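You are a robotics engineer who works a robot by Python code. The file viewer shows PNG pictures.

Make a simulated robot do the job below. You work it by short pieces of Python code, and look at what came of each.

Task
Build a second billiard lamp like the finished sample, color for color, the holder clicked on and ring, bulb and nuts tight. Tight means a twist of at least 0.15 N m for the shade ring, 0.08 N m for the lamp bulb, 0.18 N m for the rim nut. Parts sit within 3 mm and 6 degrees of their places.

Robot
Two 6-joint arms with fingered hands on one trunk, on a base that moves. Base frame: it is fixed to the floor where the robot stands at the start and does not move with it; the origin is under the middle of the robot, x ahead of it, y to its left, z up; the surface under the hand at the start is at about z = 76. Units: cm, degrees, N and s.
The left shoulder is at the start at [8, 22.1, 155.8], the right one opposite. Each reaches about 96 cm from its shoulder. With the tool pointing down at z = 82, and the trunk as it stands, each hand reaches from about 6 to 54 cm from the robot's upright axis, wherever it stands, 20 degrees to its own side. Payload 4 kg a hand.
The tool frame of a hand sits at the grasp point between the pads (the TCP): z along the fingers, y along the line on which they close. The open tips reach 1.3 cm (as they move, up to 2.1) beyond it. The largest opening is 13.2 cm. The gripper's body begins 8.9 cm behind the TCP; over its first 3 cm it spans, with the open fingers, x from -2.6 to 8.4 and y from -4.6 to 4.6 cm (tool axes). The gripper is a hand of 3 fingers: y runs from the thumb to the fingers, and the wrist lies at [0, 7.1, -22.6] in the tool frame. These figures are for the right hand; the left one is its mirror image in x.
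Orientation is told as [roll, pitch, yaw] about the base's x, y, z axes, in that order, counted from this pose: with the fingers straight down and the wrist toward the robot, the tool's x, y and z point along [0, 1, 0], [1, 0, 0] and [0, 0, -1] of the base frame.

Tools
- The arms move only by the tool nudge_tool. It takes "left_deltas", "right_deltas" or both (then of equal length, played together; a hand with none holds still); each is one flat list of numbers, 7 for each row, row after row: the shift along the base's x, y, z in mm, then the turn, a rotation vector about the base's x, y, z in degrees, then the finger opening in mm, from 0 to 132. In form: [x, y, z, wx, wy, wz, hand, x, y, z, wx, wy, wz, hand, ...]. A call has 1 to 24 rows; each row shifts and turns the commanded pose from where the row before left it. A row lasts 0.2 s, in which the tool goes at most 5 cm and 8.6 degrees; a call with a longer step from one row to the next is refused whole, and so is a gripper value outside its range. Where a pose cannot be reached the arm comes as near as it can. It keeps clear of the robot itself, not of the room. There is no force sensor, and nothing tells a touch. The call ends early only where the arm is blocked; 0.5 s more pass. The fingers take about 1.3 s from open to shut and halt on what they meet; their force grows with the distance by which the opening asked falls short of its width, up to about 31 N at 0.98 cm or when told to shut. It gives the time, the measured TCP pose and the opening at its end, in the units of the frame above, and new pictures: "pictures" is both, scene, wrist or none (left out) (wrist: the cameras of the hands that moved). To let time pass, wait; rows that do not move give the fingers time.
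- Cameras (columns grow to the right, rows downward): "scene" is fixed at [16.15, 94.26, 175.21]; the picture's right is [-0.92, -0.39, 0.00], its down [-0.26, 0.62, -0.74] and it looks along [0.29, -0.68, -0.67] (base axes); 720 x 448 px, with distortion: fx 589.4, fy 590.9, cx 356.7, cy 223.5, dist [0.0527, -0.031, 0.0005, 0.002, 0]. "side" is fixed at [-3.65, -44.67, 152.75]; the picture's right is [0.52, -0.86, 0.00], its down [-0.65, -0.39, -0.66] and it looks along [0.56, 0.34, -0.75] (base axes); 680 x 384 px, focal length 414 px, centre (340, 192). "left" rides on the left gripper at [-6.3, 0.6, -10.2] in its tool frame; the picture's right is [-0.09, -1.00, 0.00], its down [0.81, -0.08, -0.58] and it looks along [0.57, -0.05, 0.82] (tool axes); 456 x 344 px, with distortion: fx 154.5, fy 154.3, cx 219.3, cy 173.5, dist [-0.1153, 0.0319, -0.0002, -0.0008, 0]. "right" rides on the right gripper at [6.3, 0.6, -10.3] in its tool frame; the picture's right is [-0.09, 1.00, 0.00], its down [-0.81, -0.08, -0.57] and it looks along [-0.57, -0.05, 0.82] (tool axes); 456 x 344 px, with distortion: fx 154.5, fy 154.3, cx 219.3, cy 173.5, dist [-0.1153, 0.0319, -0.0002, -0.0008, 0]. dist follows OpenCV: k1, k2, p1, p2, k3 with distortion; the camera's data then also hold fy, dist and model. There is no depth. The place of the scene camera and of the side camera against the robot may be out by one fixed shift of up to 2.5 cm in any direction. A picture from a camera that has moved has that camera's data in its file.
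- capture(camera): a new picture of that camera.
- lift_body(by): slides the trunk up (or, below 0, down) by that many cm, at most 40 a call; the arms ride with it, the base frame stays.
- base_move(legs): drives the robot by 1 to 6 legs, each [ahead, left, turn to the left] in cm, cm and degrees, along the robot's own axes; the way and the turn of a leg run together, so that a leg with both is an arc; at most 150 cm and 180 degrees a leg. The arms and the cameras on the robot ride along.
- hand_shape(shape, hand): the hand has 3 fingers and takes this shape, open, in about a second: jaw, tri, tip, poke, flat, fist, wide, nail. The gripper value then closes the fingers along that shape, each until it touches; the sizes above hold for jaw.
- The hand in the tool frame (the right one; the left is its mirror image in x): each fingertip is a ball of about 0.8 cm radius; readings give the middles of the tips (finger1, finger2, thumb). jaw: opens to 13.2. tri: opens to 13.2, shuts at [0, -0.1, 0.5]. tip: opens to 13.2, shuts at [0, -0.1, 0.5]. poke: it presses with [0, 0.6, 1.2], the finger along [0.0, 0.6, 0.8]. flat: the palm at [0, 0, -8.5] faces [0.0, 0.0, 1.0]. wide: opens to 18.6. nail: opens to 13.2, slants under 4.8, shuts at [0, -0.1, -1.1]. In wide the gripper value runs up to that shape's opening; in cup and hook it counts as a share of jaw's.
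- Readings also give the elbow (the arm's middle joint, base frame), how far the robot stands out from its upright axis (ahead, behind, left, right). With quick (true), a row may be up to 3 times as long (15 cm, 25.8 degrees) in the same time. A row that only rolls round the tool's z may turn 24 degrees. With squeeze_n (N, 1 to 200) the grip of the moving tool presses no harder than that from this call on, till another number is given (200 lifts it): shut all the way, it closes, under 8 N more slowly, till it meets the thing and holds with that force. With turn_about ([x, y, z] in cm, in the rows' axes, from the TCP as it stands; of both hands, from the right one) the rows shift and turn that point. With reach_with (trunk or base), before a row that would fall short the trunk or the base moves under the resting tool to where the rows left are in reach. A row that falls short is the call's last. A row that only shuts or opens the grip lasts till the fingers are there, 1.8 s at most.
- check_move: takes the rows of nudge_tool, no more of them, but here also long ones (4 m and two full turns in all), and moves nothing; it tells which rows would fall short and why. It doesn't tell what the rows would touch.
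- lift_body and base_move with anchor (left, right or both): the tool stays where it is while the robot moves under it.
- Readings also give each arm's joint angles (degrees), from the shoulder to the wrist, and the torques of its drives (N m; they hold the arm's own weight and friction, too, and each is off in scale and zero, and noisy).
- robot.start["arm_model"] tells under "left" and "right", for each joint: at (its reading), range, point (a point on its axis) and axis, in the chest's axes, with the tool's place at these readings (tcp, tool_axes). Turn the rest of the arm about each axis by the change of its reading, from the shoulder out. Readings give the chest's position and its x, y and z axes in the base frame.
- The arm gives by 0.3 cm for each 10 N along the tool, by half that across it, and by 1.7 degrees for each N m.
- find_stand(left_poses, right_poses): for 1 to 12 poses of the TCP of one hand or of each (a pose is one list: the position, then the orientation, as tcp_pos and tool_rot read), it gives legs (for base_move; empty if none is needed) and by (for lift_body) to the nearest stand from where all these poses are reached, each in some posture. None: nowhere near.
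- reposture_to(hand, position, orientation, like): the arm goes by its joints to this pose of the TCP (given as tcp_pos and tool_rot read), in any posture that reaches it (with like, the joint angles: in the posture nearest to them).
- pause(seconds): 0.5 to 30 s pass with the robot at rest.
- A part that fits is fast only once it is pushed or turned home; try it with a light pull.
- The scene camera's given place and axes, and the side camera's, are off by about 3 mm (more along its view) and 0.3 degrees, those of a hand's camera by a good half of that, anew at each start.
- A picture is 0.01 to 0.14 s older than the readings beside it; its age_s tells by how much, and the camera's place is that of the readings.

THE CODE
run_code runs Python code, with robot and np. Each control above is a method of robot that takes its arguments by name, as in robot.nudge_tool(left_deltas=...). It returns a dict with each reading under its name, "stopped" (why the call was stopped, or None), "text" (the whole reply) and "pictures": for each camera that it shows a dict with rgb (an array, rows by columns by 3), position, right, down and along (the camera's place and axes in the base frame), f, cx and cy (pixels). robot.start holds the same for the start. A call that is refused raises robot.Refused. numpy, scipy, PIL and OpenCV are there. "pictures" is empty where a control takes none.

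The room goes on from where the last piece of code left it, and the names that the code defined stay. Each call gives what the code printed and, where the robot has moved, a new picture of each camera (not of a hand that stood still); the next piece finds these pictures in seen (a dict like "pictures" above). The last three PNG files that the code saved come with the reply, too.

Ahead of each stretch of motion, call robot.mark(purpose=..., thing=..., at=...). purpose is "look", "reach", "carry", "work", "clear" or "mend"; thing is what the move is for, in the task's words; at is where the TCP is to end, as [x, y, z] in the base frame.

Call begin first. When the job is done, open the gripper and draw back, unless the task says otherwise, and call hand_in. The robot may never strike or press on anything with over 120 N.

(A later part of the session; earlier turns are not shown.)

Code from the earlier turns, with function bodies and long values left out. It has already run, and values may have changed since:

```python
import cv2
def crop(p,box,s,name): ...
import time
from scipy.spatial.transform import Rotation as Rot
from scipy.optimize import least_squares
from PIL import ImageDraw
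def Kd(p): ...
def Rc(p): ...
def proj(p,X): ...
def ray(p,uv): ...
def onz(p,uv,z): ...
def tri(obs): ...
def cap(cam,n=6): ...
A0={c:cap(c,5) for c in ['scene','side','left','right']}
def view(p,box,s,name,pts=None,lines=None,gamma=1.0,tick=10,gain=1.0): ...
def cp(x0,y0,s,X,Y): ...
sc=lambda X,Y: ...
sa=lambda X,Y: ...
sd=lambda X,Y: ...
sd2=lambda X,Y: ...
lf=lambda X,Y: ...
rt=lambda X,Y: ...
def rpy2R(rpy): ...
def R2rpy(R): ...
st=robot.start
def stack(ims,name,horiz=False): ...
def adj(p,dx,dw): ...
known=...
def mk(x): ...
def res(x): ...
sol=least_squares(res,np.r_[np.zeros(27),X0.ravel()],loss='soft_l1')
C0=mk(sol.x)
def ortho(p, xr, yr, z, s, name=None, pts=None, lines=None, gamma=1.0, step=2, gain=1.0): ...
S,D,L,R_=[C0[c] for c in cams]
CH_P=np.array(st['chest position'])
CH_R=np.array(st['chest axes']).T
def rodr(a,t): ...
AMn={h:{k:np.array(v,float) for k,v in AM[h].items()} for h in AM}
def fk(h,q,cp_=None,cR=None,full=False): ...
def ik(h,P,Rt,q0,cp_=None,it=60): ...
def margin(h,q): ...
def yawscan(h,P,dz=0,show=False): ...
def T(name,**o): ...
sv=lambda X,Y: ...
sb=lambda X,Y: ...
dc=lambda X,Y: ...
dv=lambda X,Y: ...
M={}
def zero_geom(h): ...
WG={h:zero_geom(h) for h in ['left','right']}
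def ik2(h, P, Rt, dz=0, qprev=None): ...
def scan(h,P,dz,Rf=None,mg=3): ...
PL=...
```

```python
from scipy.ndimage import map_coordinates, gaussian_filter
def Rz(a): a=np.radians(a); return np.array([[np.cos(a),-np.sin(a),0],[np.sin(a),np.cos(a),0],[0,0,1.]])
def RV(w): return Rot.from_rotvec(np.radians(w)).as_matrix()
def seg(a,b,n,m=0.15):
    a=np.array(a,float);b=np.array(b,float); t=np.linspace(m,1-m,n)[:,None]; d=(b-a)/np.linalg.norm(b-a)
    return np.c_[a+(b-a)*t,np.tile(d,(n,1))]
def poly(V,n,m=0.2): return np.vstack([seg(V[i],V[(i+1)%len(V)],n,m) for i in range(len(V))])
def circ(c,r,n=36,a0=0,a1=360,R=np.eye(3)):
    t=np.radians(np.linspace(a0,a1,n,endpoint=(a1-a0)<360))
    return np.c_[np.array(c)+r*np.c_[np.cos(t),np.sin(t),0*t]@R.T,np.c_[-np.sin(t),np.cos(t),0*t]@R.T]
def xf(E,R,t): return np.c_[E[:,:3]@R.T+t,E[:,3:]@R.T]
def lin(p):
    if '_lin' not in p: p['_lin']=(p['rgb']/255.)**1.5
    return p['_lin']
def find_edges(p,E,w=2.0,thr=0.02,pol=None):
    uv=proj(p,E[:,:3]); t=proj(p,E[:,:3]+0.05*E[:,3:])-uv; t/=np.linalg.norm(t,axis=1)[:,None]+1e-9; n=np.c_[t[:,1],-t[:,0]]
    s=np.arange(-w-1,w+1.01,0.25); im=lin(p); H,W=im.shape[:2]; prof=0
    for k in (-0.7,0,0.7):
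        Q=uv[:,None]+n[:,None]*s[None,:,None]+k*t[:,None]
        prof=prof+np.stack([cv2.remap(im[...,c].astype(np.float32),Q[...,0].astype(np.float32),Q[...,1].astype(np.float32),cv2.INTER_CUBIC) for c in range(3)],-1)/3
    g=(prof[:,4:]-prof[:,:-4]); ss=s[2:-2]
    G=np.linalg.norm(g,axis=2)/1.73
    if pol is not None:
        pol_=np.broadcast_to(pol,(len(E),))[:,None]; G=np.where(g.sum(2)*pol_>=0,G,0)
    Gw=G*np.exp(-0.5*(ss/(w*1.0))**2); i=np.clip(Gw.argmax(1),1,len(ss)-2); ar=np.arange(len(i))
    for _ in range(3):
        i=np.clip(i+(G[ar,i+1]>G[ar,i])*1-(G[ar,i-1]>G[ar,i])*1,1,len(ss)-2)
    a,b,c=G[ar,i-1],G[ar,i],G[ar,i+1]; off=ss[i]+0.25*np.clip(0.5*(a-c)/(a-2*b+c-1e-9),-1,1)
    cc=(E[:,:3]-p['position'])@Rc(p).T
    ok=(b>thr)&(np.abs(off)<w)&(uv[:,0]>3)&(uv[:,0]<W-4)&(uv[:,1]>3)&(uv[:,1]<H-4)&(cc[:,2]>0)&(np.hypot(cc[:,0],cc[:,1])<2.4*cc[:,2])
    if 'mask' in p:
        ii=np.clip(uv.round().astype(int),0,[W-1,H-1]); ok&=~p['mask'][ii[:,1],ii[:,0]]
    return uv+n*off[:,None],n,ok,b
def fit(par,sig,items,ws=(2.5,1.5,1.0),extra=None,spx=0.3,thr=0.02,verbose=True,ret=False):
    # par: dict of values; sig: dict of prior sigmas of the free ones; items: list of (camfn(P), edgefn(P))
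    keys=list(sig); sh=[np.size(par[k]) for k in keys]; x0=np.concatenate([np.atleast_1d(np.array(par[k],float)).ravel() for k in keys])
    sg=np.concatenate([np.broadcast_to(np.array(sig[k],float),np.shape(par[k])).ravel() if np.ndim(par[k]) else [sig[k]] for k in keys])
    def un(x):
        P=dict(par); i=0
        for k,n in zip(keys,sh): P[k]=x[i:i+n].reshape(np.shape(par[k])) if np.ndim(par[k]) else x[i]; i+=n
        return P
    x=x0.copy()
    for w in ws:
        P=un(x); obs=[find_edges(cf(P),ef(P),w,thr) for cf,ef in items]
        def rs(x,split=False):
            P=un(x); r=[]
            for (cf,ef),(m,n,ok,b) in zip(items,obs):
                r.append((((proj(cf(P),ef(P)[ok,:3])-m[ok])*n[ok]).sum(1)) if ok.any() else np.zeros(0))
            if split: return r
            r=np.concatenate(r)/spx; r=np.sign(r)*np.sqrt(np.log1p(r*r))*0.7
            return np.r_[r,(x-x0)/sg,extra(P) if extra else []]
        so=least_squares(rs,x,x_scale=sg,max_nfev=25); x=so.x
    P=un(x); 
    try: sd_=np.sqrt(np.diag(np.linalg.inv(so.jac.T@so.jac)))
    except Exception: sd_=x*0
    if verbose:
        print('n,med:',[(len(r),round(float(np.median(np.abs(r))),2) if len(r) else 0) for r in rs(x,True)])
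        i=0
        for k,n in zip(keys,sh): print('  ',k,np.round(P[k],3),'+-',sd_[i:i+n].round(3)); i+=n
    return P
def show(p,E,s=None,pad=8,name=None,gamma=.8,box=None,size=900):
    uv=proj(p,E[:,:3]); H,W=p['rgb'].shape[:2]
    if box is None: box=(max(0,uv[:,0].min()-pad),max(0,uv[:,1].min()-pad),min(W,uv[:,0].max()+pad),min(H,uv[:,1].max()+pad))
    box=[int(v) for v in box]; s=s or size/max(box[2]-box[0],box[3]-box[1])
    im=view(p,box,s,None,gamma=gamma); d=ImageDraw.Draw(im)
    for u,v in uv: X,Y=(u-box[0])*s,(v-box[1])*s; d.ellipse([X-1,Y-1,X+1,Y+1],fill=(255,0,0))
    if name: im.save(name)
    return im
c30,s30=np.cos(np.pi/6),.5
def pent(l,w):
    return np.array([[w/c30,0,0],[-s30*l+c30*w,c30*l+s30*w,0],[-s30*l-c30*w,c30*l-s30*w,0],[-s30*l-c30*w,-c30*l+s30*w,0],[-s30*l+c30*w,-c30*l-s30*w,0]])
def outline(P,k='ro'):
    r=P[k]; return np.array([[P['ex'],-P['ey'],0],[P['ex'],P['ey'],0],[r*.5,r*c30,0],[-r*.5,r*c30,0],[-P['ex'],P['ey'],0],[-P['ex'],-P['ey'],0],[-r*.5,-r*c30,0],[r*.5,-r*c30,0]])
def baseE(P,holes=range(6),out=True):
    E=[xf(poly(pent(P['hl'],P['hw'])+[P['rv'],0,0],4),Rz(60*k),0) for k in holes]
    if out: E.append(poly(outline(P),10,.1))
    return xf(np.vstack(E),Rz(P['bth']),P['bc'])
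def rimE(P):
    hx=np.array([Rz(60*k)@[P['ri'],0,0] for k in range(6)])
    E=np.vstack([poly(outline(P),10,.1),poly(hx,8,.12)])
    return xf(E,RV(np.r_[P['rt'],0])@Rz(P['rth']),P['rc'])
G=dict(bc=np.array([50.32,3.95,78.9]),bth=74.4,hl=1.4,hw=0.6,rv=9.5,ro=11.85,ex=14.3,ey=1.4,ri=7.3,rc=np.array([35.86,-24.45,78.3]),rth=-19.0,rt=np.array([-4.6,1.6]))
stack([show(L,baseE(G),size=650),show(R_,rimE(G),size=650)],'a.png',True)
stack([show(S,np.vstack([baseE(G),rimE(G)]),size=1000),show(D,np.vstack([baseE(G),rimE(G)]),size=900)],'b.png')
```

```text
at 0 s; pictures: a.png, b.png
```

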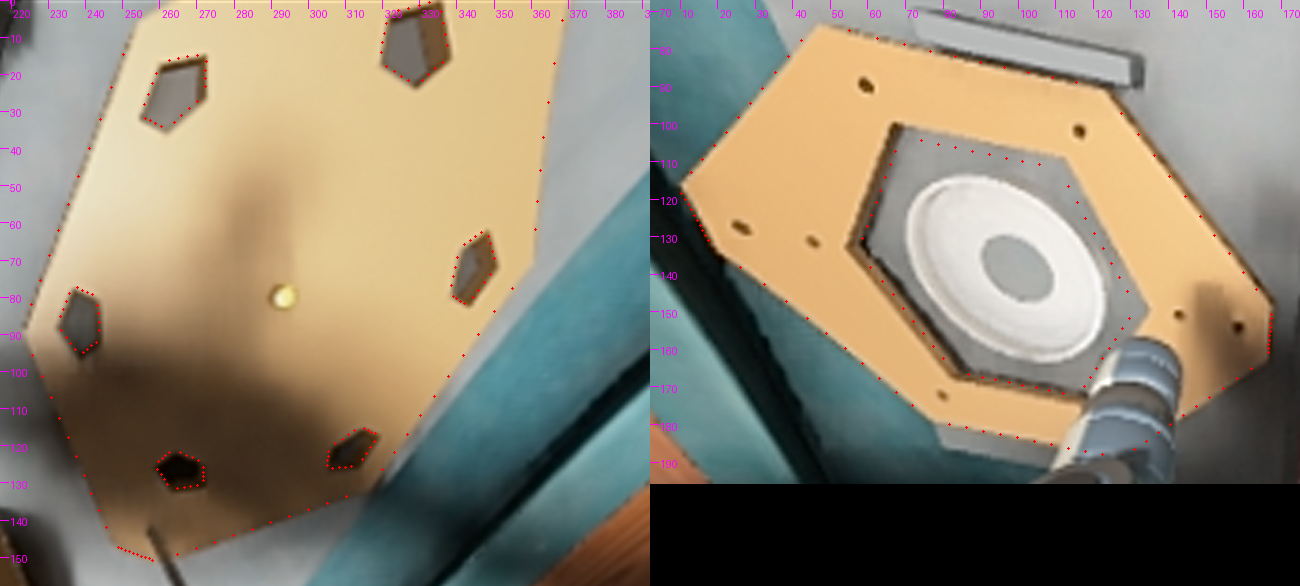

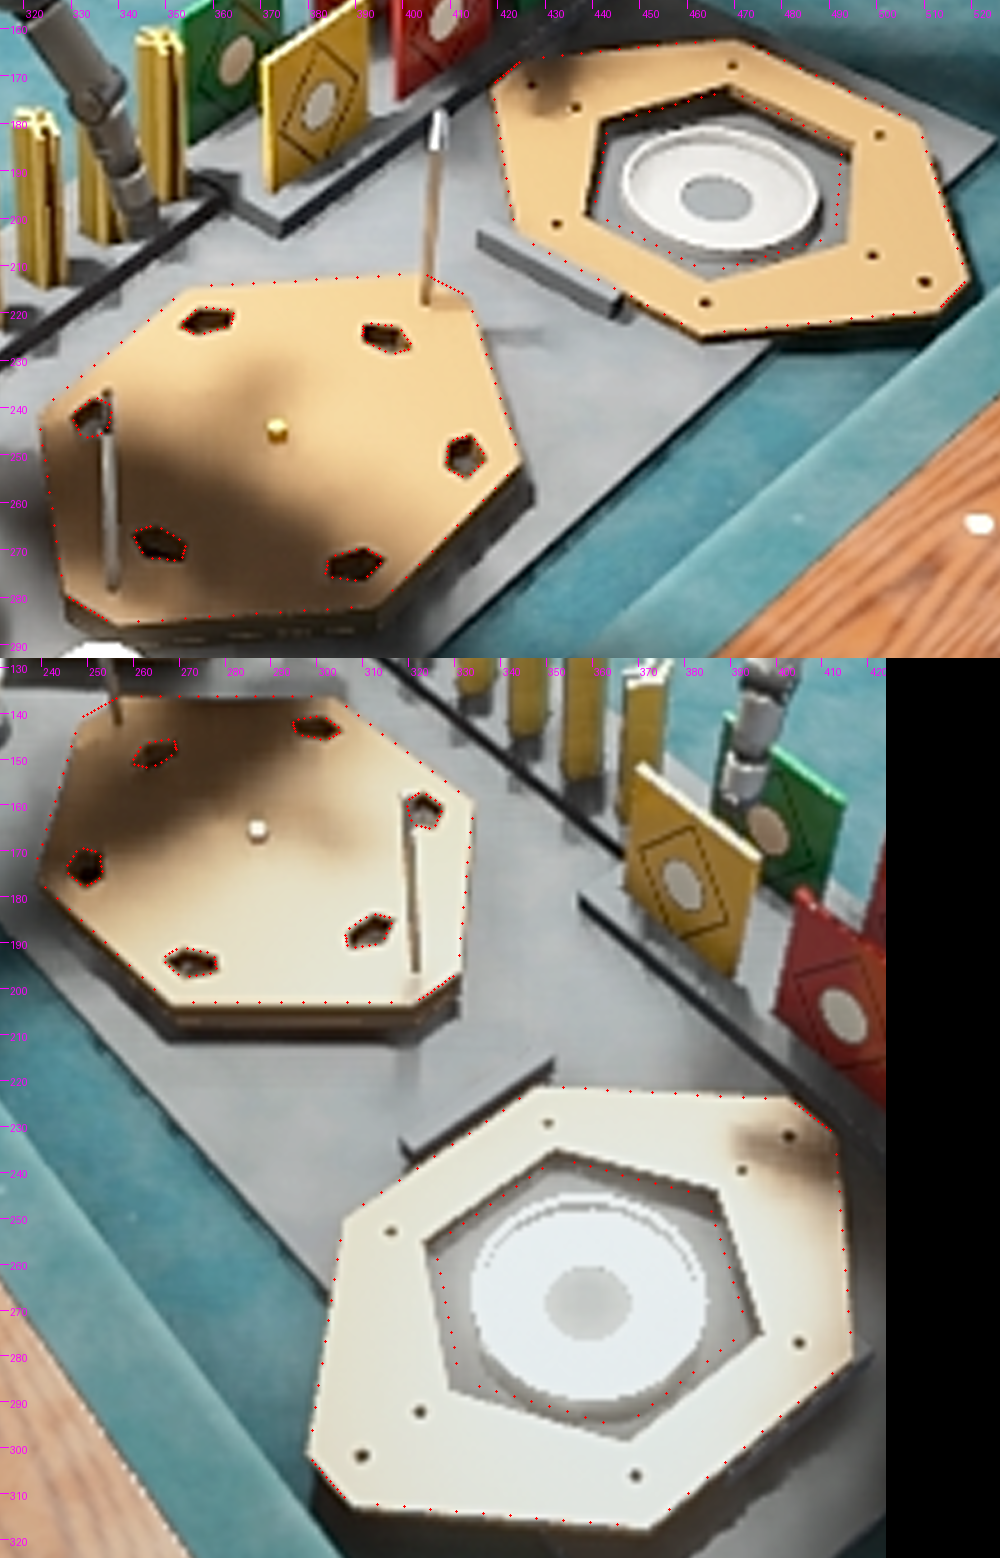

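```python
G['ri']=8.0
G.update(sc=np.array([68.33,29.6,89.8]),sth=71.4)
x=sol.x
G.update(cS=np.r_[x[3:6]+x[:3],x[6:9]],cD=np.r_[x[9:12]+x[:3],x[12:15]],cL=x[15:21].copy(),cR=x[21:27].copy())
def sampE(P):
    hx=np.array([Rz(60*k)@[P['ri'],0,0] for k in range(6)])
    return xf(np.vstack([poly(outline(P),10,.1),poly(hx,8,.12)]),Rz(P['sth']),P['sc'])
cf=lambda nm,k:(lambda P:adj(A0[nm],P[k][:3],P[k][3:]))
CF={'S':cf('scene','cS'),'D':cf('side','cD'),'L':cf('left','cL'),'R':cf('right','cR')}
items=[(CF[c],baseE) for c in 'SDLR']+[(CF[c],rimE) for c in 'SDR']+[(CF[c],sampE) for c in 'SDL']
def ex(P):
    r=[]
    for c,Xk,uv in known: r+=list((proj(CF['S' if c=='scene' else 'D'](P),Xk)[0]-uv)/0.7)
    return np.array(r)
t=time.time()
G=fit(G,dict(bc=.5,bth=2,hl=.2,hw=.2,rv=.2,ro=.3,ex=.3,ey=.3,ri=.3,rc=.5,rth=2,rt=2,sc=.5,sth=2,cS=.25,cD=.25,cL=.13,cR=.13),items,extra=ex,ws=(2,1.2))
print(time.time()-t)
S,D,L,R_=[CF[c](G) for c in 'SDLR']; C0=dict(scene=S,side=D,left=L,right=R_)
G.update(dc=np.array([35.85,-24.45,76.85]),drh=2.05,dro=4.9,dzl=77.6,dri=4.6)
def dishE(P): return np.vstack([circ(P['dc'],P['drh']),circ(np.r_[P['dc'][:2],P['dzl']],P['dro']),circ(np.r_[P['dc'][:2],P['dzl']],P['dri'])])
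stack([stack([show(p,dishE(G),size=480,gamma=1.5) for p in (S,D,R_)],None,True),stack([view(p,b,480/(b[2]-b[0]),None,gamma=2) for p,b in ((S,(438,170,496,215)),(D,(326,236,394,298)),(R_,(62,106,132,172)))],None,True)],'a.png')
```

```text
n,med: [(198, 0.09), (196, 0.11), (167, 0.14), (16, 0.09), (127, 0.09), (128, 0.13), (123, 0.1), (117, 0.1), (116, 0.14), (111, 0.11)]
   bc [50.302  3.971 78.956] +- [0.058 0.056 0.067]
   bth 74.73 +- [0.089]
   hl 1.439 +- [0.012]
   hw 0.645 +- [0.009]
   rv 9.509 +- [0.017]
   ro 11.813 +- [0.019]
   ex 14.227 +- [0.022]
   ey 1.596 +- [0.019]
   ri 7.976 +- [0.014]
   rc [ 35.798 -24.44   78.431] +- [0.065 0.067 0.074]
   rth -18.878 +- [0.132]
   rt [-4.479  1.444] +- [0.113 0.101]
   sc [68.269 29.668 89.791] +- [0.071 0.072 0.065]
   sth 71.79 +- [0.15]
   cS [-0.051  1.008 -1.221 -0.094  0.015  0.086] +- [0.166 0.173 0.169 0.059 0.07  0.072]
   cD [-0.168  0.759 -1.047  0.023  0.118 -0.106] +- [0.139 0.123 0.132 0.062 0.081 0.071]
   cL [-0.007 -0.127  0.003  0.079  0.071  0.092] +- [0.064 0.058 0.06  0.058 0.074 0.078]
   cR [ 0.205  0.04   0.391  0.037  0.025 -0.006] +- [0.064 0.074 0.073 0.102 0.098 0.087]
30.692744970321655
at 0 s; pictures: a.png
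```

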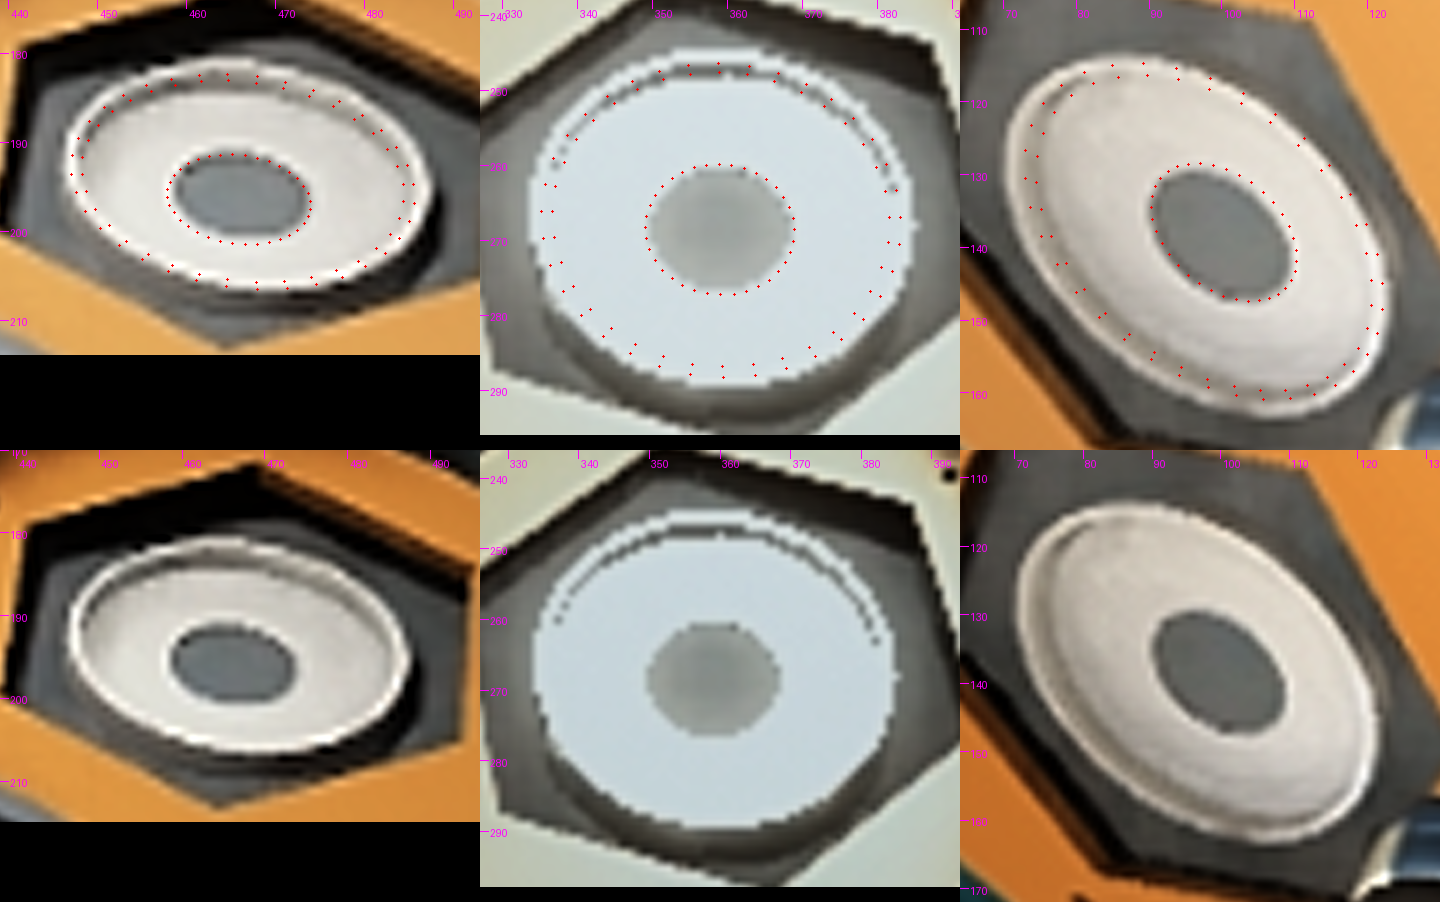

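```python
G.update(dro=5.25,dri=4.9,dzl=77.8,drh=1.95)
K_=lambda p:(lambda P:p)
G=fit(G,dict(dc=.3,drh=.2,dro=.3,dzl=.3,dri=.3),[(K_(p),dishE) for p in (S,D,R_)],ws=(1.2,.8))
G.update(hc=np.array([57.84,44.41,80.75]),hro=1.85,hri=1.35,hfr=2.3,hfz=77.9,gc=np.array([54.92,38.03,77.73]),gro=2.55,gri=1.9,n1=np.array([48.96,31.65,77.8]),n2=np.array([54.27,32.28,77.8]),nr=1.45,uc=np.array([50.62,24.1,82.3]),ur=2.0)
def holdE(P): return np.vstack([circ(P['hc'],P['hro'],24),circ(P['hc'],P['hri'],24),circ(np.r_[P['hc'][:2],P['hfz']],P['hfr'],24)])
def ringE(P): return np.vstack([circ(P['gc'],P['gro'],24),circ(P['gc'],P['gri'],24)])
def nutE(P): return np.vstack([circ(P['n1'],P['nr'],16),circ(P['n2'],P['nr'],16)])
def bulbE(P): return circ(P['uc'],P['ur'],24)
G=fit(G,dict(hc=.3,hro=.2,hri=.2,hfr=.3,hfz=.4,gc=.3,gro=.2,gri=.2,n1=.1,n2=.1,nr=.2,uc=.3,ur=.2),[(K_(p),f) for p in (S,D) for f in (holdE,ringE,nutE,bulbE)]+[(K_(L),bulbE)],ws=(1.2,.8))
E=np.vstack([f(G) for f in (holdE,ringE,nutE,bulbE)])
stack([show(S,E,size=750),show(D,E,size=650)],'a.png',True)
stack([show(p,dishE(G),size=480,gamma=1.5) for p in (S,D,R_)],'b.png',True)
stack([view(S,(215,250,275,305),11,None,gamma=1.6),view(L,(155,190,215,240),11,None,gamma=1.6)],'c.png',True)
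```

```text
n,med: [(82, 0.08), (88, 0.17), (87, 0.12)]
   dc [ 35.793 -24.476  77.025] +- [0.011 0.011 0.02 ]
   drh 1.944 +- [0.012]
   dro 5.228 +- [0.012]
   dzl 77.88 +- [0.019]
   dri 4.846 +- [0.02]
n,med: [(63, 0.09), (47, 0.15), (31, 0.11), (20, 0.12), (59, 0.2), (47, 0.19), (29, 0.19), (13, 0.24), (5, 0.53)]
   hc [57.752 44.53  80.925] +- [0.018 0.017 0.029]
   hro 1.894 +- [0.017]
   hri 1.331 +- [0.018]
   hfr 2.401 +- [0.022]
   hfz 77.928 +- [0.046]
   gc [54.819 38.105 77.9  ] +- [0.022 0.021 0.028]
   gro 2.669 +- [0.02]
   gri 1.902 +- [0.019]
   n1 [48.874 31.681 77.946] +- [0.033 0.032 0.04 ]
   n2 [54.194 32.335 77.927] +- [0.04  0.041 0.052]
   nr 1.456 +- [0.018]
   uc [50.568 24.111 82.457] +- [0.037 0.054 0.07 ]
   ur 2.147 +- [0.022]
at 0 s; pictures: a.png, b.png, c.png
```

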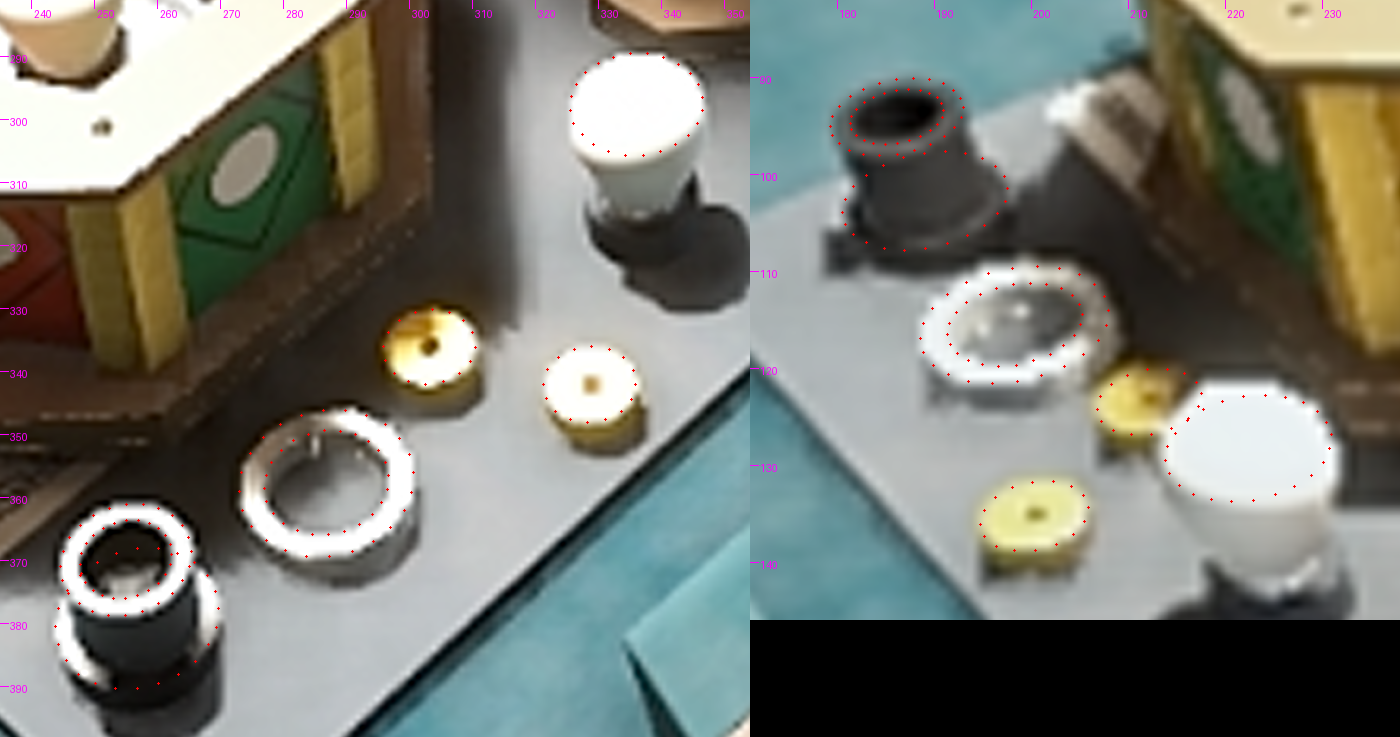

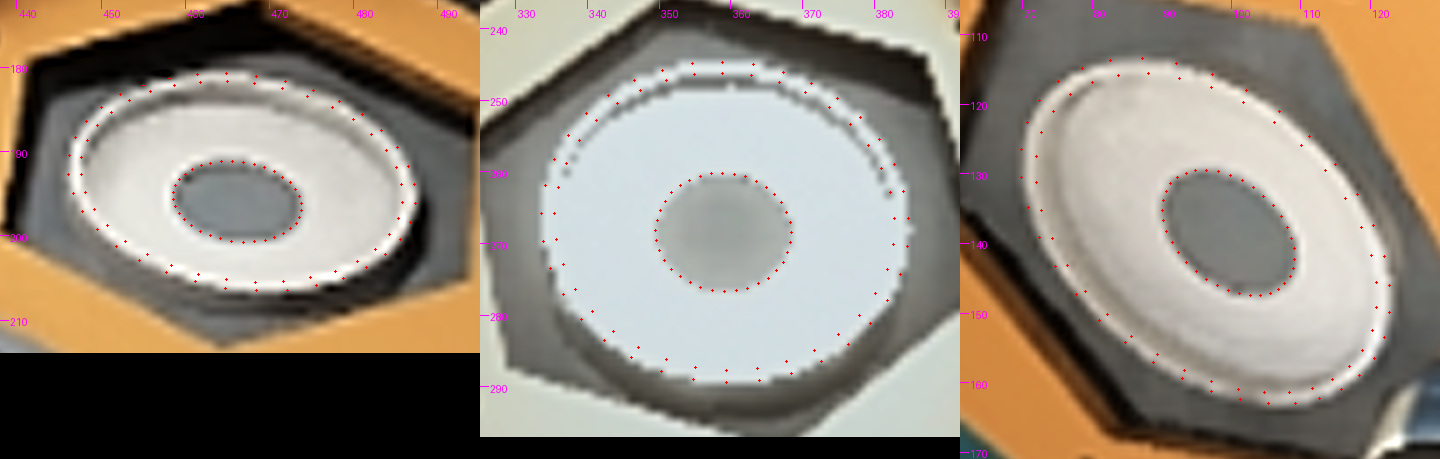

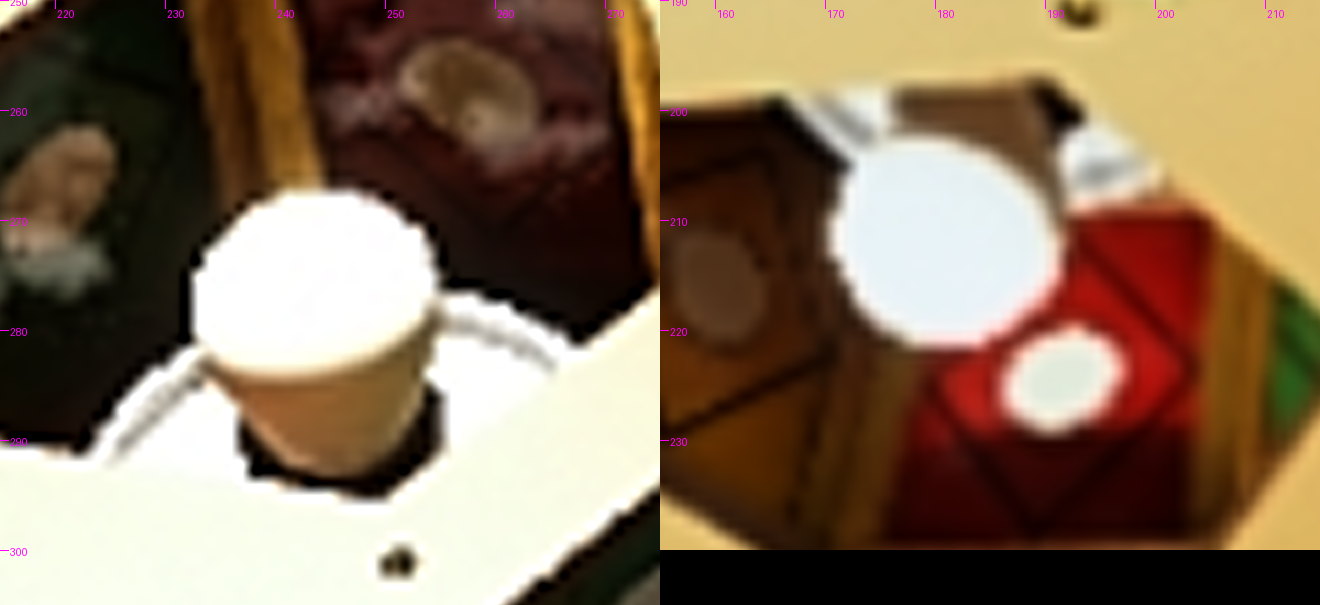

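```python
from scipy.spatial.transform import Slerp
from scipy.ndimage import uniform_filter1d, maximum_filter1d
ST=dict(robot.start); GRIP={'left':132.,'right':132.}; LOG=[]
def upd(r):
    global ST
    ST={**ST,**{k:v for k,v in r.items() if k!='pictures'}}
    if r.get('stopped'): print('STOPPED:',r['stopped'])
    return r
def pose(h): return np.array(ST[h+'_tcp_pos'],float),rpy2R(ST[h+'_tool_rot'])
def DZ(): return ST['chest position'][2]-CH_P[2]
def yawof(R): return np.degrees(np.arctan2(R[1,1],R[0,1]))
def stat(*hs):
    for h in hs or ('left','right'):
        print(h,'tcp',ST[h+'_tcp_pos'],'rot',ST[h+'_tool_rot'],'w',ST[h+'_width'],ST[h+'_shape'],'tips',ST[h+'_fingertips'],'\n    q',ST[h+'_joint angles'],'tq',ST[h+'_joint torques'])
    print('clock',ST['clock'],'dz %.1f'%DZ(),'base',ST['robot x, y, heading'])
def near(h,P,R,q,dz):
    o=ik2(h,P,R,dz,q)
    if not o: return None
    best=None
    for qq,m in o:
        qq=qq.copy()
        for j in (4,6): qq[j]+=360*np.round((q[j]-qq[j])/360)
        d=np.abs(qq-q)[4:].sum()
        if best is None or d<best[0]: best=(d,qq)
    return best[1]
def plan(h,wps,v=4.0,w=7.5,n=None,blend=1.0,dz=None,tilt=True,start=None,lim=110):
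    # wps: list of (pos, rot (matrix, or unwrapped yaw, or None), grip mm or None[, speed cm/row])
    P,R=pose(h) if start is None else start[:2]; g=GRIP[h]; dz=DZ() if dz is None else dz
    Ps=[P];Rs=[R];Gs=[g];Ts=[0.]
    for wp in wps:
        p=Ps[-1] if wp[0] is None else np.array(wp[0],float); r=wp[1]; gg=Gs[-1] if wp[2] is None else wp[2]; vv=wp[3] if len(wp)>3 else v
        extra=0
        if r is None: r=Rs[-1]
        elif isinstance(r,tuple): extra=r[1]; r=r[0]
        if np.ndim(r)==0: r=rpy2R([0,0,r])
        # split into a yaw part (with chosen sense) and a small rest
        dy=(yawof(r)-yawof(Rs[-1])+180)%360-180
        if extra and np.sign(dy)!=np.sign(extra): dy+=360*np.sign(extra)
        rest=Rot.from_matrix((Rz(dy)@Rs[-1]).T@r).as_rotvec()
        dur=max(np.linalg.norm(p-Ps[-1])/vv,np.hypot(dy,np.degrees(np.linalg.norm(rest)))/w,0.05)
        k=int(np.ceil(dur*10)); p0,r0,g0,t0=Ps[-1],Rs[-1],Gs[-1],Ts[-1]
        for i in range(1,k+1):
            f=i/k; Ps.append(p0+(p-p0)*f); Rs.append(Rz(dy*f)@r0@Rot.from_rotvec(rest*f).as_matrix()); Gs.append(g0+(gg-g0)*f); Ts.append(t0+dur*f)
    Ts=np.array(Ts); Tt=Ts[-1]; N=int(np.ceil(Tt+2*blend-1e-6)) if n is None else n; N=max(N,1)
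    Q=Rot.from_matrix(np.array(Rs)).as_quat()
    for i in range(1,len(Q)):
        if Q[i]@Q[i-1]<0: Q[i]*=-1
    A=np.c_[np.array(Ps),Q,Gs]; out=[]; sc_=Tt/max(N-2*blend,1e-6)
    for i in range(N+1):
        tt=((i-blend)+np.linspace(-blend,blend,21))*sc_
        out.append([np.interp(tt,Ts,A[:,j]).mean() for j in range(8)])
    out=np.array(out); P_=out[:,:3]; R_s=Rot.from_quat(out[:,3:7]).as_matrix(); G_=out[:,7]
    q=np.array(ST[h+'_joint angles'],float) if start is None else start[2]; q0=q.copy()
    if tilt:
        need=np.zeros(N+1); sh=CH_P+AMn[h]['point'][1]; ax=[]
        for i in range(N+1):
            d=P_[i]-sh; a=np.array([d[1],-d[0],0]); a/=np.linalg.norm(a); ax.append(a)
            for tl in np.arange(0,50,2.):
                qq=near(h,P_[i],RV(a*tl)@R_s[i],q,dz)
                if qq is None or abs(qq[5])<=lim: break
            need[i]=tl
            if qq is not None: q=qq
        if need[1:-1].max(initial=0)>0:
            tl=need.copy()
            for i in range(N+1): tl[i]=(need-3.0*np.abs(np.arange(N+1)-i)).max()
            tl=uniform_filter1d(np.maximum(tl,0),3,mode='nearest'); tl=np.minimum(tl,3.5*np.minimum(np.arange(N+1),np.arange(N+1)[::-1]))
            R_s=np.array([RV(ax[i]*tl[i])@R_s[i] for i in range(N+1)])
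    qs=[];q=q0
    for i in range(N+1):
        qq=near(h,P_[i],R_s[i],q,dz); qs.append(np.full(7,np.nan) if qq is None else qq)
        if qq is not None: q=qq
    return dict(h=h,P=P_,R=R_s,G=G_,q=np.array(qs))
def rows(pl):
    d=np.diff(pl['P'],axis=0)*10; w=np.degrees(Rot.from_matrix(pl['R'][1:]@pl['R'][:-1].transpose(0,2,1)).as_rotvec())
    return np.c_[d,w,np.clip(pl['G'][1:],0,132)]
def info(pl,full=False):
    r=rows(pl); h=pl['h']; q=pl['q']; mg=[margin(h,x) for x in q]
    print(h,len(r),'rows; max step %.1f mm %.1f deg'%(np.linalg.norm(r[:,:3],axis=1).max(),np.linalg.norm(r[:,3:6],axis=1).max()),'min margin %.0f'%np.min(mg[1:]),'max dq %.0f'%np.abs(np.diff(q,axis=0)).max(),'end q',q[-1].round(0),'max tilt %.0f'%np.degrees(np.arccos(np.clip(-pl['R'][:,2,2],-1,1))).max())
    if full:
        for i in range(len(q)): print('  ',pl['P'][i].round(1),R2rpy(pl['R'][i]).round(0),round(pl['G'][i]),q[i].round(0))
def pack(pls):
    rs={pl['h']:rows(pl) for pl in pls}; N=max(len(r) for r in rs.values())
    for h,r in rs.items():
        if len(r)<N: rs[h]=np.vstack([r,np.tile(np.r_[np.zeros(6),r[-1,6]],(N-len(r),1))])
    return rs,N
def chk(*pls):
    rs,N=pack(pls); k=int(np.ceil(N/24))
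    if k>1: rs={h:r[:24] for h,r in rs.items()}
    r=robot.check_move(**{h+'_deltas':[float(x) for x in v.ravel()] for h,v in rs.items()}); print(r['text'])
def run(*pls,**kw):
    rs,N=pack(pls); k=int(np.ceil(N/24)); ed=np.linspace(0,N,k+1).round().astype(int)
    for a,b in zip(ed[:-1],ed[1:]):
        r=upd(robot.nudge_tool(**{h+'_deltas':[float(x) for x in v[a:b].ravel()] for h,v in rs.items()},**kw))
        for h,v in rs.items(): GRIP[h]=float(v[b-1,6])
        if r.get('stopped'): print(r['text']); return False
    for pl in pls:
        P,R=pose(pl['h']); print(' ',pl['h'],'at',P,ST[pl['h']+'_tool_rot'],'err',(P-pl['P'][-1]).round(2),np.degrees(Rot.from_matrix(R@pl['R'][-1].T).as_rotvec()).round(1),'w',ST[pl['h']+'_width'])
    return True
pl=plan('left',[((57.5,22,103),-55,90),((57.3,44.3,101),-128,64)],w=6.8)
pr=plan('right',[((50,-24,100),-65,120),((35.8,-24.5,100),-138.9,111)],w=6.8)
info(pl,1);info(pr,1); chk(pl,pr)
```

```text
left 21 rows; max step 20.7 mm 7.7 deg min margin -6 max dq 14 end q [  20.   15.    0.   86.  -21.  -67. -146.] max tilt 28
   [62.2 10.3 97.9] [0. 0. 0.] 132 [ -11.   48.    0.   26.    8. -114.   11.]
   [62.  10.7 98.1] [-1. -3. -2.] 131 [ -11.   41.    0.   40.    6. -117.   10.]
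   [61.6 11.8 98.5] [-0. -7. -7.] 127 [ -10.   35.    0.   52.    3. -120.    4.]
   [61.  13.2 99.1] [  1. -10. -14.] 122 [ -10.   30.    0.   62.   -3. -121.   -4.]
   [60.5 14.6 99.8] [  3. -14. -21.] 117 [ -10.   26.    0.   70.   -8. -121.  -12.]
   [ 59.9  16.1 100.4] [  6. -16. -28.] 111 [  -9.   22.    0.   77.  -14. -120.  -20.]
   [ 59.3  17.5 101. ] [ 10. -18. -35.] 106 [  -9.   18.    0.   84.  -19. -117.  -28.]
   [ 58.7  18.9 101.6] [ 15. -19. -43.] 101 [  -9.   14.    0.   90.  -24. -113.  -34.]
   [ 58.2  20.3 102.3] [ 20. -19. -51.] 96 [  -8.   10.    0.   95.  -28. -109.  -40.]
   [ 57.7  21.9 102.7] [ 21. -14. -57.] 91 [  -8.   10.    0.   96.  -33. -108.  -49.]
   [ 57.5  23.7 102.8] [ 20. -10. -62.] 88 [  -6.   10.    0.   95.  -36. -107.  -58.]
   [ 57.5  25.8 102.7] [ 18.  -6. -68.] 86 [  -4.   11.    0.   94.  -39. -104.  -67.]
   [ 57.4  27.8 102.5] [ 16.  -3. -74.] 83 [  -2.   11.    0.   93.  -41. -100.  -75.]
   [ 57.4  29.9 102.3] [ 13.  -0. -81.] 81 [  0.  12.   0.  92. -42. -96. -84.]
   [ 57.4  32.  102.1] [ 10.   2. -87.] 78 [  3.  12.   0.  91. -42. -93. -93.]
   [ 57.4  34.  101.9] [  7.   2. -94.] 76 [   5.   13.    0.   90.  -40.  -89. -101.]
   [ 57.4  36.1 101.7] [   4.    2. -101.] 74 [   8.   14.    0.   89.  -38.  -85. -110.]
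   [ 57.4  38.1 101.6] [   1.    1. -108.] 71 [  11.   15.    0.   88.  -35.  -81. -119.]
   [ 57.3  40.2 101.4] [   0.    0. -115.] 69 [  14.   15.    0.   87.  -31.  -76. -128.]
   [ 57.3  42.2 101.2] [   0.    0. -121.] 66 [  17.   15.    0.   87.  -27.  -72. -137.]
   [ 57.3  43.8 101. ] [   0.    0. -126.] 65 [  20.   15.    0.   86.  -23.  -68. -144.]
   [ 57.3  44.3 101. ] [   0.    0. -128.] 64 [  20.   15.    0.   86.  -21.  -67. -146.]
right 23 rows; max step 12.7 mm 7.5 deg min margin -4 max dq 11 end q [ 17. -22.   0. 124.  34. -80. 122.] max tilt 24
   [ 60.  -22.1  94.3] [0. 0. 0.] 132 [  -0.   40.    0.   35.    0. -115.   -0.]
   [ 59.8 -22.1  94.5] [ 0. -3. -2.] 132 [   0.   34.    0.   46.    1. -117.    2.]
   [ 59.  -22.3  94.9] [ 1. -7. -7.] 131 [   1.   29.    0.   57.    4. -118.    6.]
   [ 58.  -22.5  95.5] [  2. -10. -13.] 130 [   2.   24.    0.   66.    8. -119.   12.]
   [ 57.  -22.7  96.1] [  5. -13. -20.] 128 [   3.   19.    0.   75.   13. -118.   18.]
   [ 55.9 -22.8  96.6] [  8. -16. -28.] 127 [   5.   14.    0.   82.   17. -116.   24.]
   [ 54.9 -23.   97.2] [ 12. -18. -35.] 126 [   6.   10.    0.   88.   20. -113.   29.]
   [ 53.9 -23.2  97.8] [ 16. -19. -42.] 125 [   7.    6.    0.   94.   24. -109.   33.]
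   [ 52.9 -23.4  98.4] [ 17. -16. -49.] 123 [   9.    4.    0.   96.   27. -109.   39.]
   [ 51.9 -23.6  98.9] [ 17. -14. -55.] 122 [  10.    3.    0.   99.   31. -109.   45.]
   [ 50.8 -23.8  99.5] [ 17. -10. -61.] 121 [  11.    2.    0.  101.   34. -109.   52.]
   [ 49.7 -24.   99.9] [ 15.  -7. -67.] 120 [  12.    1.    0.  102.   36. -109.   59.]
   [ 48.5 -24.1 100. ] [ 13.  -5. -73.] 119 [  13.    0.    0.  103.   38. -108.   66.]
   [ 47.2 -24.1 100. ] [ 11.  -3. -80.] 118 [  14.   -1.    0.  105.   40. -107.   73.]
   [ 46.  -24.1 100. ] [  8.  -1. -86.] 117 [  14.   -2.    0.  106.   41. -106.   80.]
   [ 44.7 -24.2 100. ] [  5.  -0. -93.] 117 [  15.   -4.    0.  107.   42. -104.   87.]
   [ 43.4 -24.2 100. ] [  2.   0. -99.] 116 [  15.   -5.    0.  109.   41. -103.   93.]
   [ 42.2 -24.3 100. ] [   1.    0. -106.] 115 [  16.   -7.    0.  111.   41. -100.   99.]
   [ 40.9 -24.3 100. ] [   0.    0. -112.] 114 [ 16. -10.   0. 114.  40. -97. 104.]
   [ 39.6 -24.4 100. ] [   0.    0. -119.] 113 [ 17. -13.   0. 117.  39. -93. 108.]
   [ 38.3 -24.4 100. ] [   0.    0. -126.] 113 [ 17. -16.   0. 119.  38. -88. 112.]
   [ 37.1 -24.5 100. ] [   0.    0. -132.] 112 [ 17. -19.   0. 122.  36. -84. 117.]
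   [ 36.1 -24.5 100. ] [   0.    0. -137.] 111 [ 17. -22.   0. 123.  34. -81. 121.]
   [ 35.8 -24.5 100. ] [   0.    0. -139.] 111 [ 17. -22.   0. 124.  34. -80. 122.]
left hand would fall short: row 1, 2, 3, 4, 5, 6, 7, 8, 11, 12, 13, 14, 15, 16 (row 1: joint 5 at its end (1 is at the shoulder); short by 0.4 cm and 3.0 degrees; another posture of the arm reaches the last pose; with reach_with the robot looks for a place from which the rows are in reach)
right hand would fall short: row 1, 2, 3, 4, 5, 6, 7, 8, 9, 10, 11, 12, 13, 14, 15, 16, 17, 18, 19, 20, 21, 22 (row 1: joint 5 at its end (1 is at the shoulder); short by 0.4 cm and 3.0 degrees; another posture of the arm reaches the last pose; with reach_with the robot looks for a place from which the rows are in reach)
left fingertips at the last pose, as now bent (base frame): [[51.6, 39.3, 100.6], [53.5, 37.8, 100.6], [61.7, 50.3, 100.7]]
right fingertips at the last pose, as now bent (base frame): [[30.8, -30.3, 99.6], [29.3, -28.5, 99.6], [41.3, -19.6, 99.7]]
at 0 s; pictures: scene, side
```

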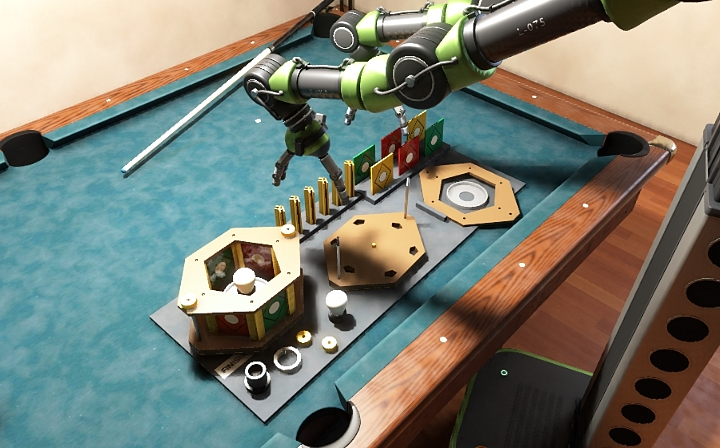

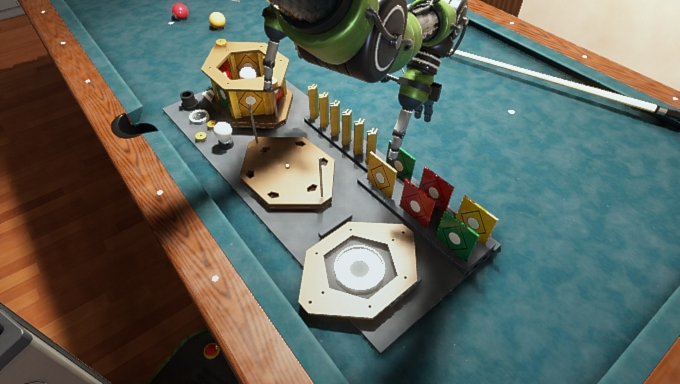

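```python
def fkm(h,q,dz):
    P,R=fk(h,q,CH_P+[0,0,dz],CH_R); return P-[0,0,0.3],R
def solve(h,P,R,br,dz):
    if np.ndim(R)==0: R=rpy2R([0,0,R])
    o=ik2(h,P,R,dz); return o[br][0] if o else None
def planj(h,wps,v=4.0,w=7.5,n=None,blend=1.0,dz=None,start=None,jv=14):
    # wps: (pos, rot, grip, mode[, speed]); mode 'j' by joints (same wrist posture), 'c' straight line
    P,R=pose(h) if start is None else start[:2]; dz=DZ() if dz is None else dz
    q=near(h,P,R,np.array(ST[h+'_joint angles'],float) if start is None else start[2],dz)
    Ps=[P];Rs=[R];Gs=[GRIP[h]];Ts=[0.]
    for wp in wps:
        p=Ps[-1] if wp[0] is None else np.array(wp[0],float); r=Rs[-1] if wp[1] is None else wp[1]
        if np.ndim(r)==0: r=rpy2R([0,0,r])
        gg=Gs[-1] if wp[2] is None else wp[2]; vv=wp[4] if len(wp)>4 else v; g0=Gs[-1]; p0,r0=Ps[-1],Rs[-1]; k=40
        if wp[3][0]=='j':
            br=int(wp[3][1]) if len(wp[3])>1 else int(q[5]>0)
            q1=solve(h,p,r,br,dz); assert q1 is not None,'out of reach %s'%p
            for i in range(1,k+1):
                f=i/k; a,b=fkm(h,q+(q1-q)*f,dz)
                Ts.append(Ts[-1]+max(np.linalg.norm(a-Ps[-1])/vv,np.degrees(Rot.from_matrix(b@Rs[-1].T).magnitude())/w,np.abs(q1-q).max()/k/jv,1e-4)); Ps.append(a);Rs.append(b);Gs.append(g0+(gg-g0)*f)
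            Ps[-1]=p;Rs[-1]=r;q=q1
        else:
            rv=Rot.from_matrix(r@r0.T).as_rotvec(); dur=max(np.linalg.norm(p-p0)/vv,np.degrees(np.linalg.norm(rv))/w,0.05)
            for i in range(1,k+1):
                f=i/k; Ps.append(p0+(p-p0)*f); Rs.append(Rot.from_rotvec(rv*f).as_matrix()@r0); Gs.append(g0+(gg-g0)*f); Ts.append(Ts[-1]+dur/k)
                if i%5==0:
                    qq=near(h,Ps[-1],Rs[-1],q,dz); q=q if qq is None else qq
    Ts=np.array(Ts); Tt=Ts[-1]; N=int(np.ceil(Tt+2*blend-1e-6)); N=max(N,1,n or 0)
    Q=Rot.from_matrix(np.array(Rs)).as_quat()
    for i in range(1,len(Q)):
        if Q[i]@Q[i-1]<0: Q[i]*=-1
    A=np.c_[np.array(Ps),Q,Gs]; out=[]; sc_=Tt/max(N-2*blend,1e-6)
    for i in range(N+1):
        tt=((i-blend)+np.linspace(-blend,blend,21))*sc_
        out.append([np.interp(tt,Ts,A[:,j]).mean() for j in range(8)])
    out=np.array(out); P_=out[:,:3]; R_s=Rot.from_quat(out[:,3:7]).as_matrix()
    qs=[];q=np.array(ST[h+'_joint angles'],float) if start is None else start[2]
    for i in range(N+1):
        qq=near(h,P_[i],R_s[i],q,dz); qs.append(np.full(7,np.nan) if qq is None else qq)
        if qq is not None: q=qq
    return dict(h=h,P=P_,R=R_s,G=out[:,7],q=np.array(qs))
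def lowtip(pl):
    o=[]
    for P,R,g in zip(pl['P'],pl['R'],pl['G']):
        y=g/20+.85; o.append(min((P+R@np.array(t))[2] for t in ([1.2,y,.5],[-1.2,y,.5],[0,-y,.5]))-.8)
    return np.round(o,1)
pl=planj('left',[((57.3,44.3,101),-128,64,'j')],w=8)
pr=planj('right',[((35.8,-24.5,100),-138.9,111,'j')],w=8)
info(pl,1);print(lowtip(pl));info(pr,1);print(lowtip(pr)); chk(pl,pr)
```

```text
left 21 rows; max step 31.0 mm 7.7 deg min margin 2 max dq 8 end q [  20.   15.    0.   86.  -21.  -67. -146.] max tilt 32
   [62.2 10.3 97.9] [0. 0. 0.] 132 [ -11.   48.    0.   26.    8. -114.   11.]
   [62.6 10.5 97.8] [-1. -1. -1.] 131 [ -10.   48.    0.   27.    7. -113.    9.]
   [63.6 11.  97.4] [-4. -4. -5.] 128 [  -9.   46.    0.   30.    6. -111.    3.]
   [65.  11.8 97.1] [ -7.  -9. -10.] 125 [  -8.   44.    0.   33.    4. -109.   -5.]
   [66.1 12.7 97. ] [ -9. -13. -15.] 121 [  -6.   43.    0.   36.    3. -106.  -14.]
   [67.  13.7 97. ] [-10. -18. -21.] 118 [  -4.   41.    0.   39.    1. -104.  -22.]
   [67.7 14.9 97. ] [-10. -22. -28.] 114 [  -3.   39.    0.   42.   -0. -101.  -30.]
   [68.1 16.1 97.2] [ -9. -26. -35.] 110 [ -1.  38.   0.  46.  -2. -99. -39.]
   [68.3 17.5 97.4] [ -7. -29. -42.] 107 [  1.  36.   0.  49.  -3. -96. -47.]
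   [68.2 19.  97.6] [ -5. -31. -51.] 103 [  2.  34.   0.  52.  -5. -94. -56.]
   [67.9 20.7 97.8] [ -1. -32. -60.] 99 [  4.  32.   0.  55.  -7. -91. -64.]
   [67.4 22.5 97.9] [  3. -32. -69.] 96 [  6.  31.   0.  58.  -8. -89. -73.]
   [66.7 24.5 98.1] [  6. -31. -77.] 92 [  7.  29.   0.  61. -10. -87. -81.]
   [65.9 26.6 98.2] [  9. -29. -86.] 88 [  9.  27.   0.  65. -11. -84. -89.]
   [64.9 28.8 98.4] [ 10. -25. -93.] 85 [ 11.  25.   0.  68. -13. -82. -98.]
   [63.8 31.1 98.6] [  11.  -22. -100.] 81 [  12.   24.    0.   71.  -14.  -79. -106.]
   [62.6 33.6 98.8] [  11.  -17. -107.] 78 [  14.   22.    0.   74.  -16.  -77. -114.]
   [61.4 36.2 99.2] [  10.  -13. -112.] 74 [  16.   20.    0.   77.  -17.  -74. -122.]
   [60.1 38.9 99.6] [   7.   -8. -118.] 71 [  17.   19.    0.   80.  -19.  -72. -130.]
   [ 58.7  41.6 100.2] [   4.   -4. -123.] 67 [  19.   17.    0.   83.  -20.  -70. -138.]
   [ 57.7  43.6 100.8] [   1.   -1. -127.] 65 [  20.   16.    0.   85.  -21.  -68. -144.]
   [ 57.3  44.3 101. ] [   0.    0. -128.] 64 [  20.   15.    0.   86.  -21.  -67. -146.]
[96.6 96.3 95.6 94.8 94.1 93.6 93.3 93.2 93.1 93.2 93.4 93.7 94.1 94.5
 95.  95.5 96.2 96.9 97.7 98.7 99.4 99.7]
right 21 rows; max step 24.1 mm 7.7 deg min margin 0 max dq 7 end q [ 17. -22.   0. 124.  34. -80. 122.] max tilt 21
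   [ 60.  -22.1  94.3] [0. 0. 0.] 132 [  -0.   40.    0.   35.    0. -115.   -0.]
   [ 60.  -22.4  94. ] [-1. -1. -2.] 132 [   0.   39.    0.   36.    1. -115.    2.]
   [ 60.  -23.2  93.3] [-2. -3. -7.] 131 [   1.   37.    0.   40.    2. -113.    7.]
   [ 59.7 -24.3  92.4] [ -4.  -6. -13.] 130 [   2.   33.    0.   45.    4. -112.   13.]
   [ 59.2 -25.4  91.7] [ -5. -10. -20.] 129 [   3.   30.    0.   49.    6. -110.   20.]
   [ 58.5 -26.4  91.1] [ -5. -12. -27.] 128 [   4.   27.    0.   54.    7. -108.   26.]
   [ 57.7 -27.3  90.7] [ -5. -15. -34.] 126 [   5.   23.    0.   59.    9. -106.   33.]
   [ 56.6 -28.1  90.5] [ -4. -17. -42.] 125 [   6.   20.    0.   64.   11. -104.   39.]
   [ 55.3 -28.8  90.4] [ -3. -19. -50.] 124 [   6.   17.    0.   68.   13. -102.   45.]
   [ 53.9 -29.4  90.5] [ -2. -20. -57.] 123 [   7.   13.    0.   73.   15. -100.   52.]
   [ 52.4 -29.8  90.6] [ -0. -21. -65.] 122 [  8.  10.   0.  77.  16. -98.  58.]
   [ 50.8 -30.   90.9] [  1. -21. -74.] 121 [  9.   7.   0.  82.  18. -96.  65.]
   [ 49.1 -30.1  91.3] [  3. -20. -82.] 120 [ 10.   4.   0.  87.  20. -95.  71.]
   [ 47.3 -30.   91.9] [  4. -19. -89.] 119 [ 11.   0.   0.  91.  22. -93.  77.]
   [ 45.6 -29.7  92.5] [  5. -17. -97.] 118 [ 12.  -3.   0.  96.  23. -91.  84.]
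   [ 43.8 -29.2  93.4] [   6.  -15. -105.] 116 [ 13.  -6.   0. 101.  25. -89.  90.]
   [ 42.  -28.6  94.3] [   6.  -12. -112.] 115 [ 14.  -9.   0. 105.  27. -87.  96.]
   [ 40.4 -27.8  95.5] [   5.   -9. -119.] 114 [ 15. -13.   0. 110.  29. -85. 103.]
   [ 38.8 -26.8  96.8] [   4.   -6. -126.] 113 [ 16. -16.   0. 115.  30. -84. 109.]
   [ 37.2 -25.7  98.3] [   2.   -3. -132.] 112 [ 17. -19.   0. 119.  32. -82. 115.]
   [ 36.2 -24.8  99.5] [   1.   -1. -137.] 111 [ 17. -22.   0. 123.  33. -80. 120.]
   [ 35.8 -24.5 100. ] [   0.    0. -139.] 111 [ 17. -22.   0. 124.  34. -80. 122.]
[93.  92.6 91.6 90.3 89.2 88.3 87.6 87.1 86.9 86.8 86.9 87.2 87.7 88.4
 89.3 90.4 91.7 93.1 94.8 96.7 98.2 98.7]
every row is in reach
left fingertips at the last pose, as now bent (base frame): [[51.5, 39.3, 100.6], [53.4, 37.8, 100.6], [61.7, 50.3, 100.7]]
right fingertips at the last pose, as now bent (base frame): [[30.8, -30.3, 99.6], [29.2, -28.5, 99.6], [41.3, -19.6, 99.6]]
at 0 s; pictures: scene, side
```

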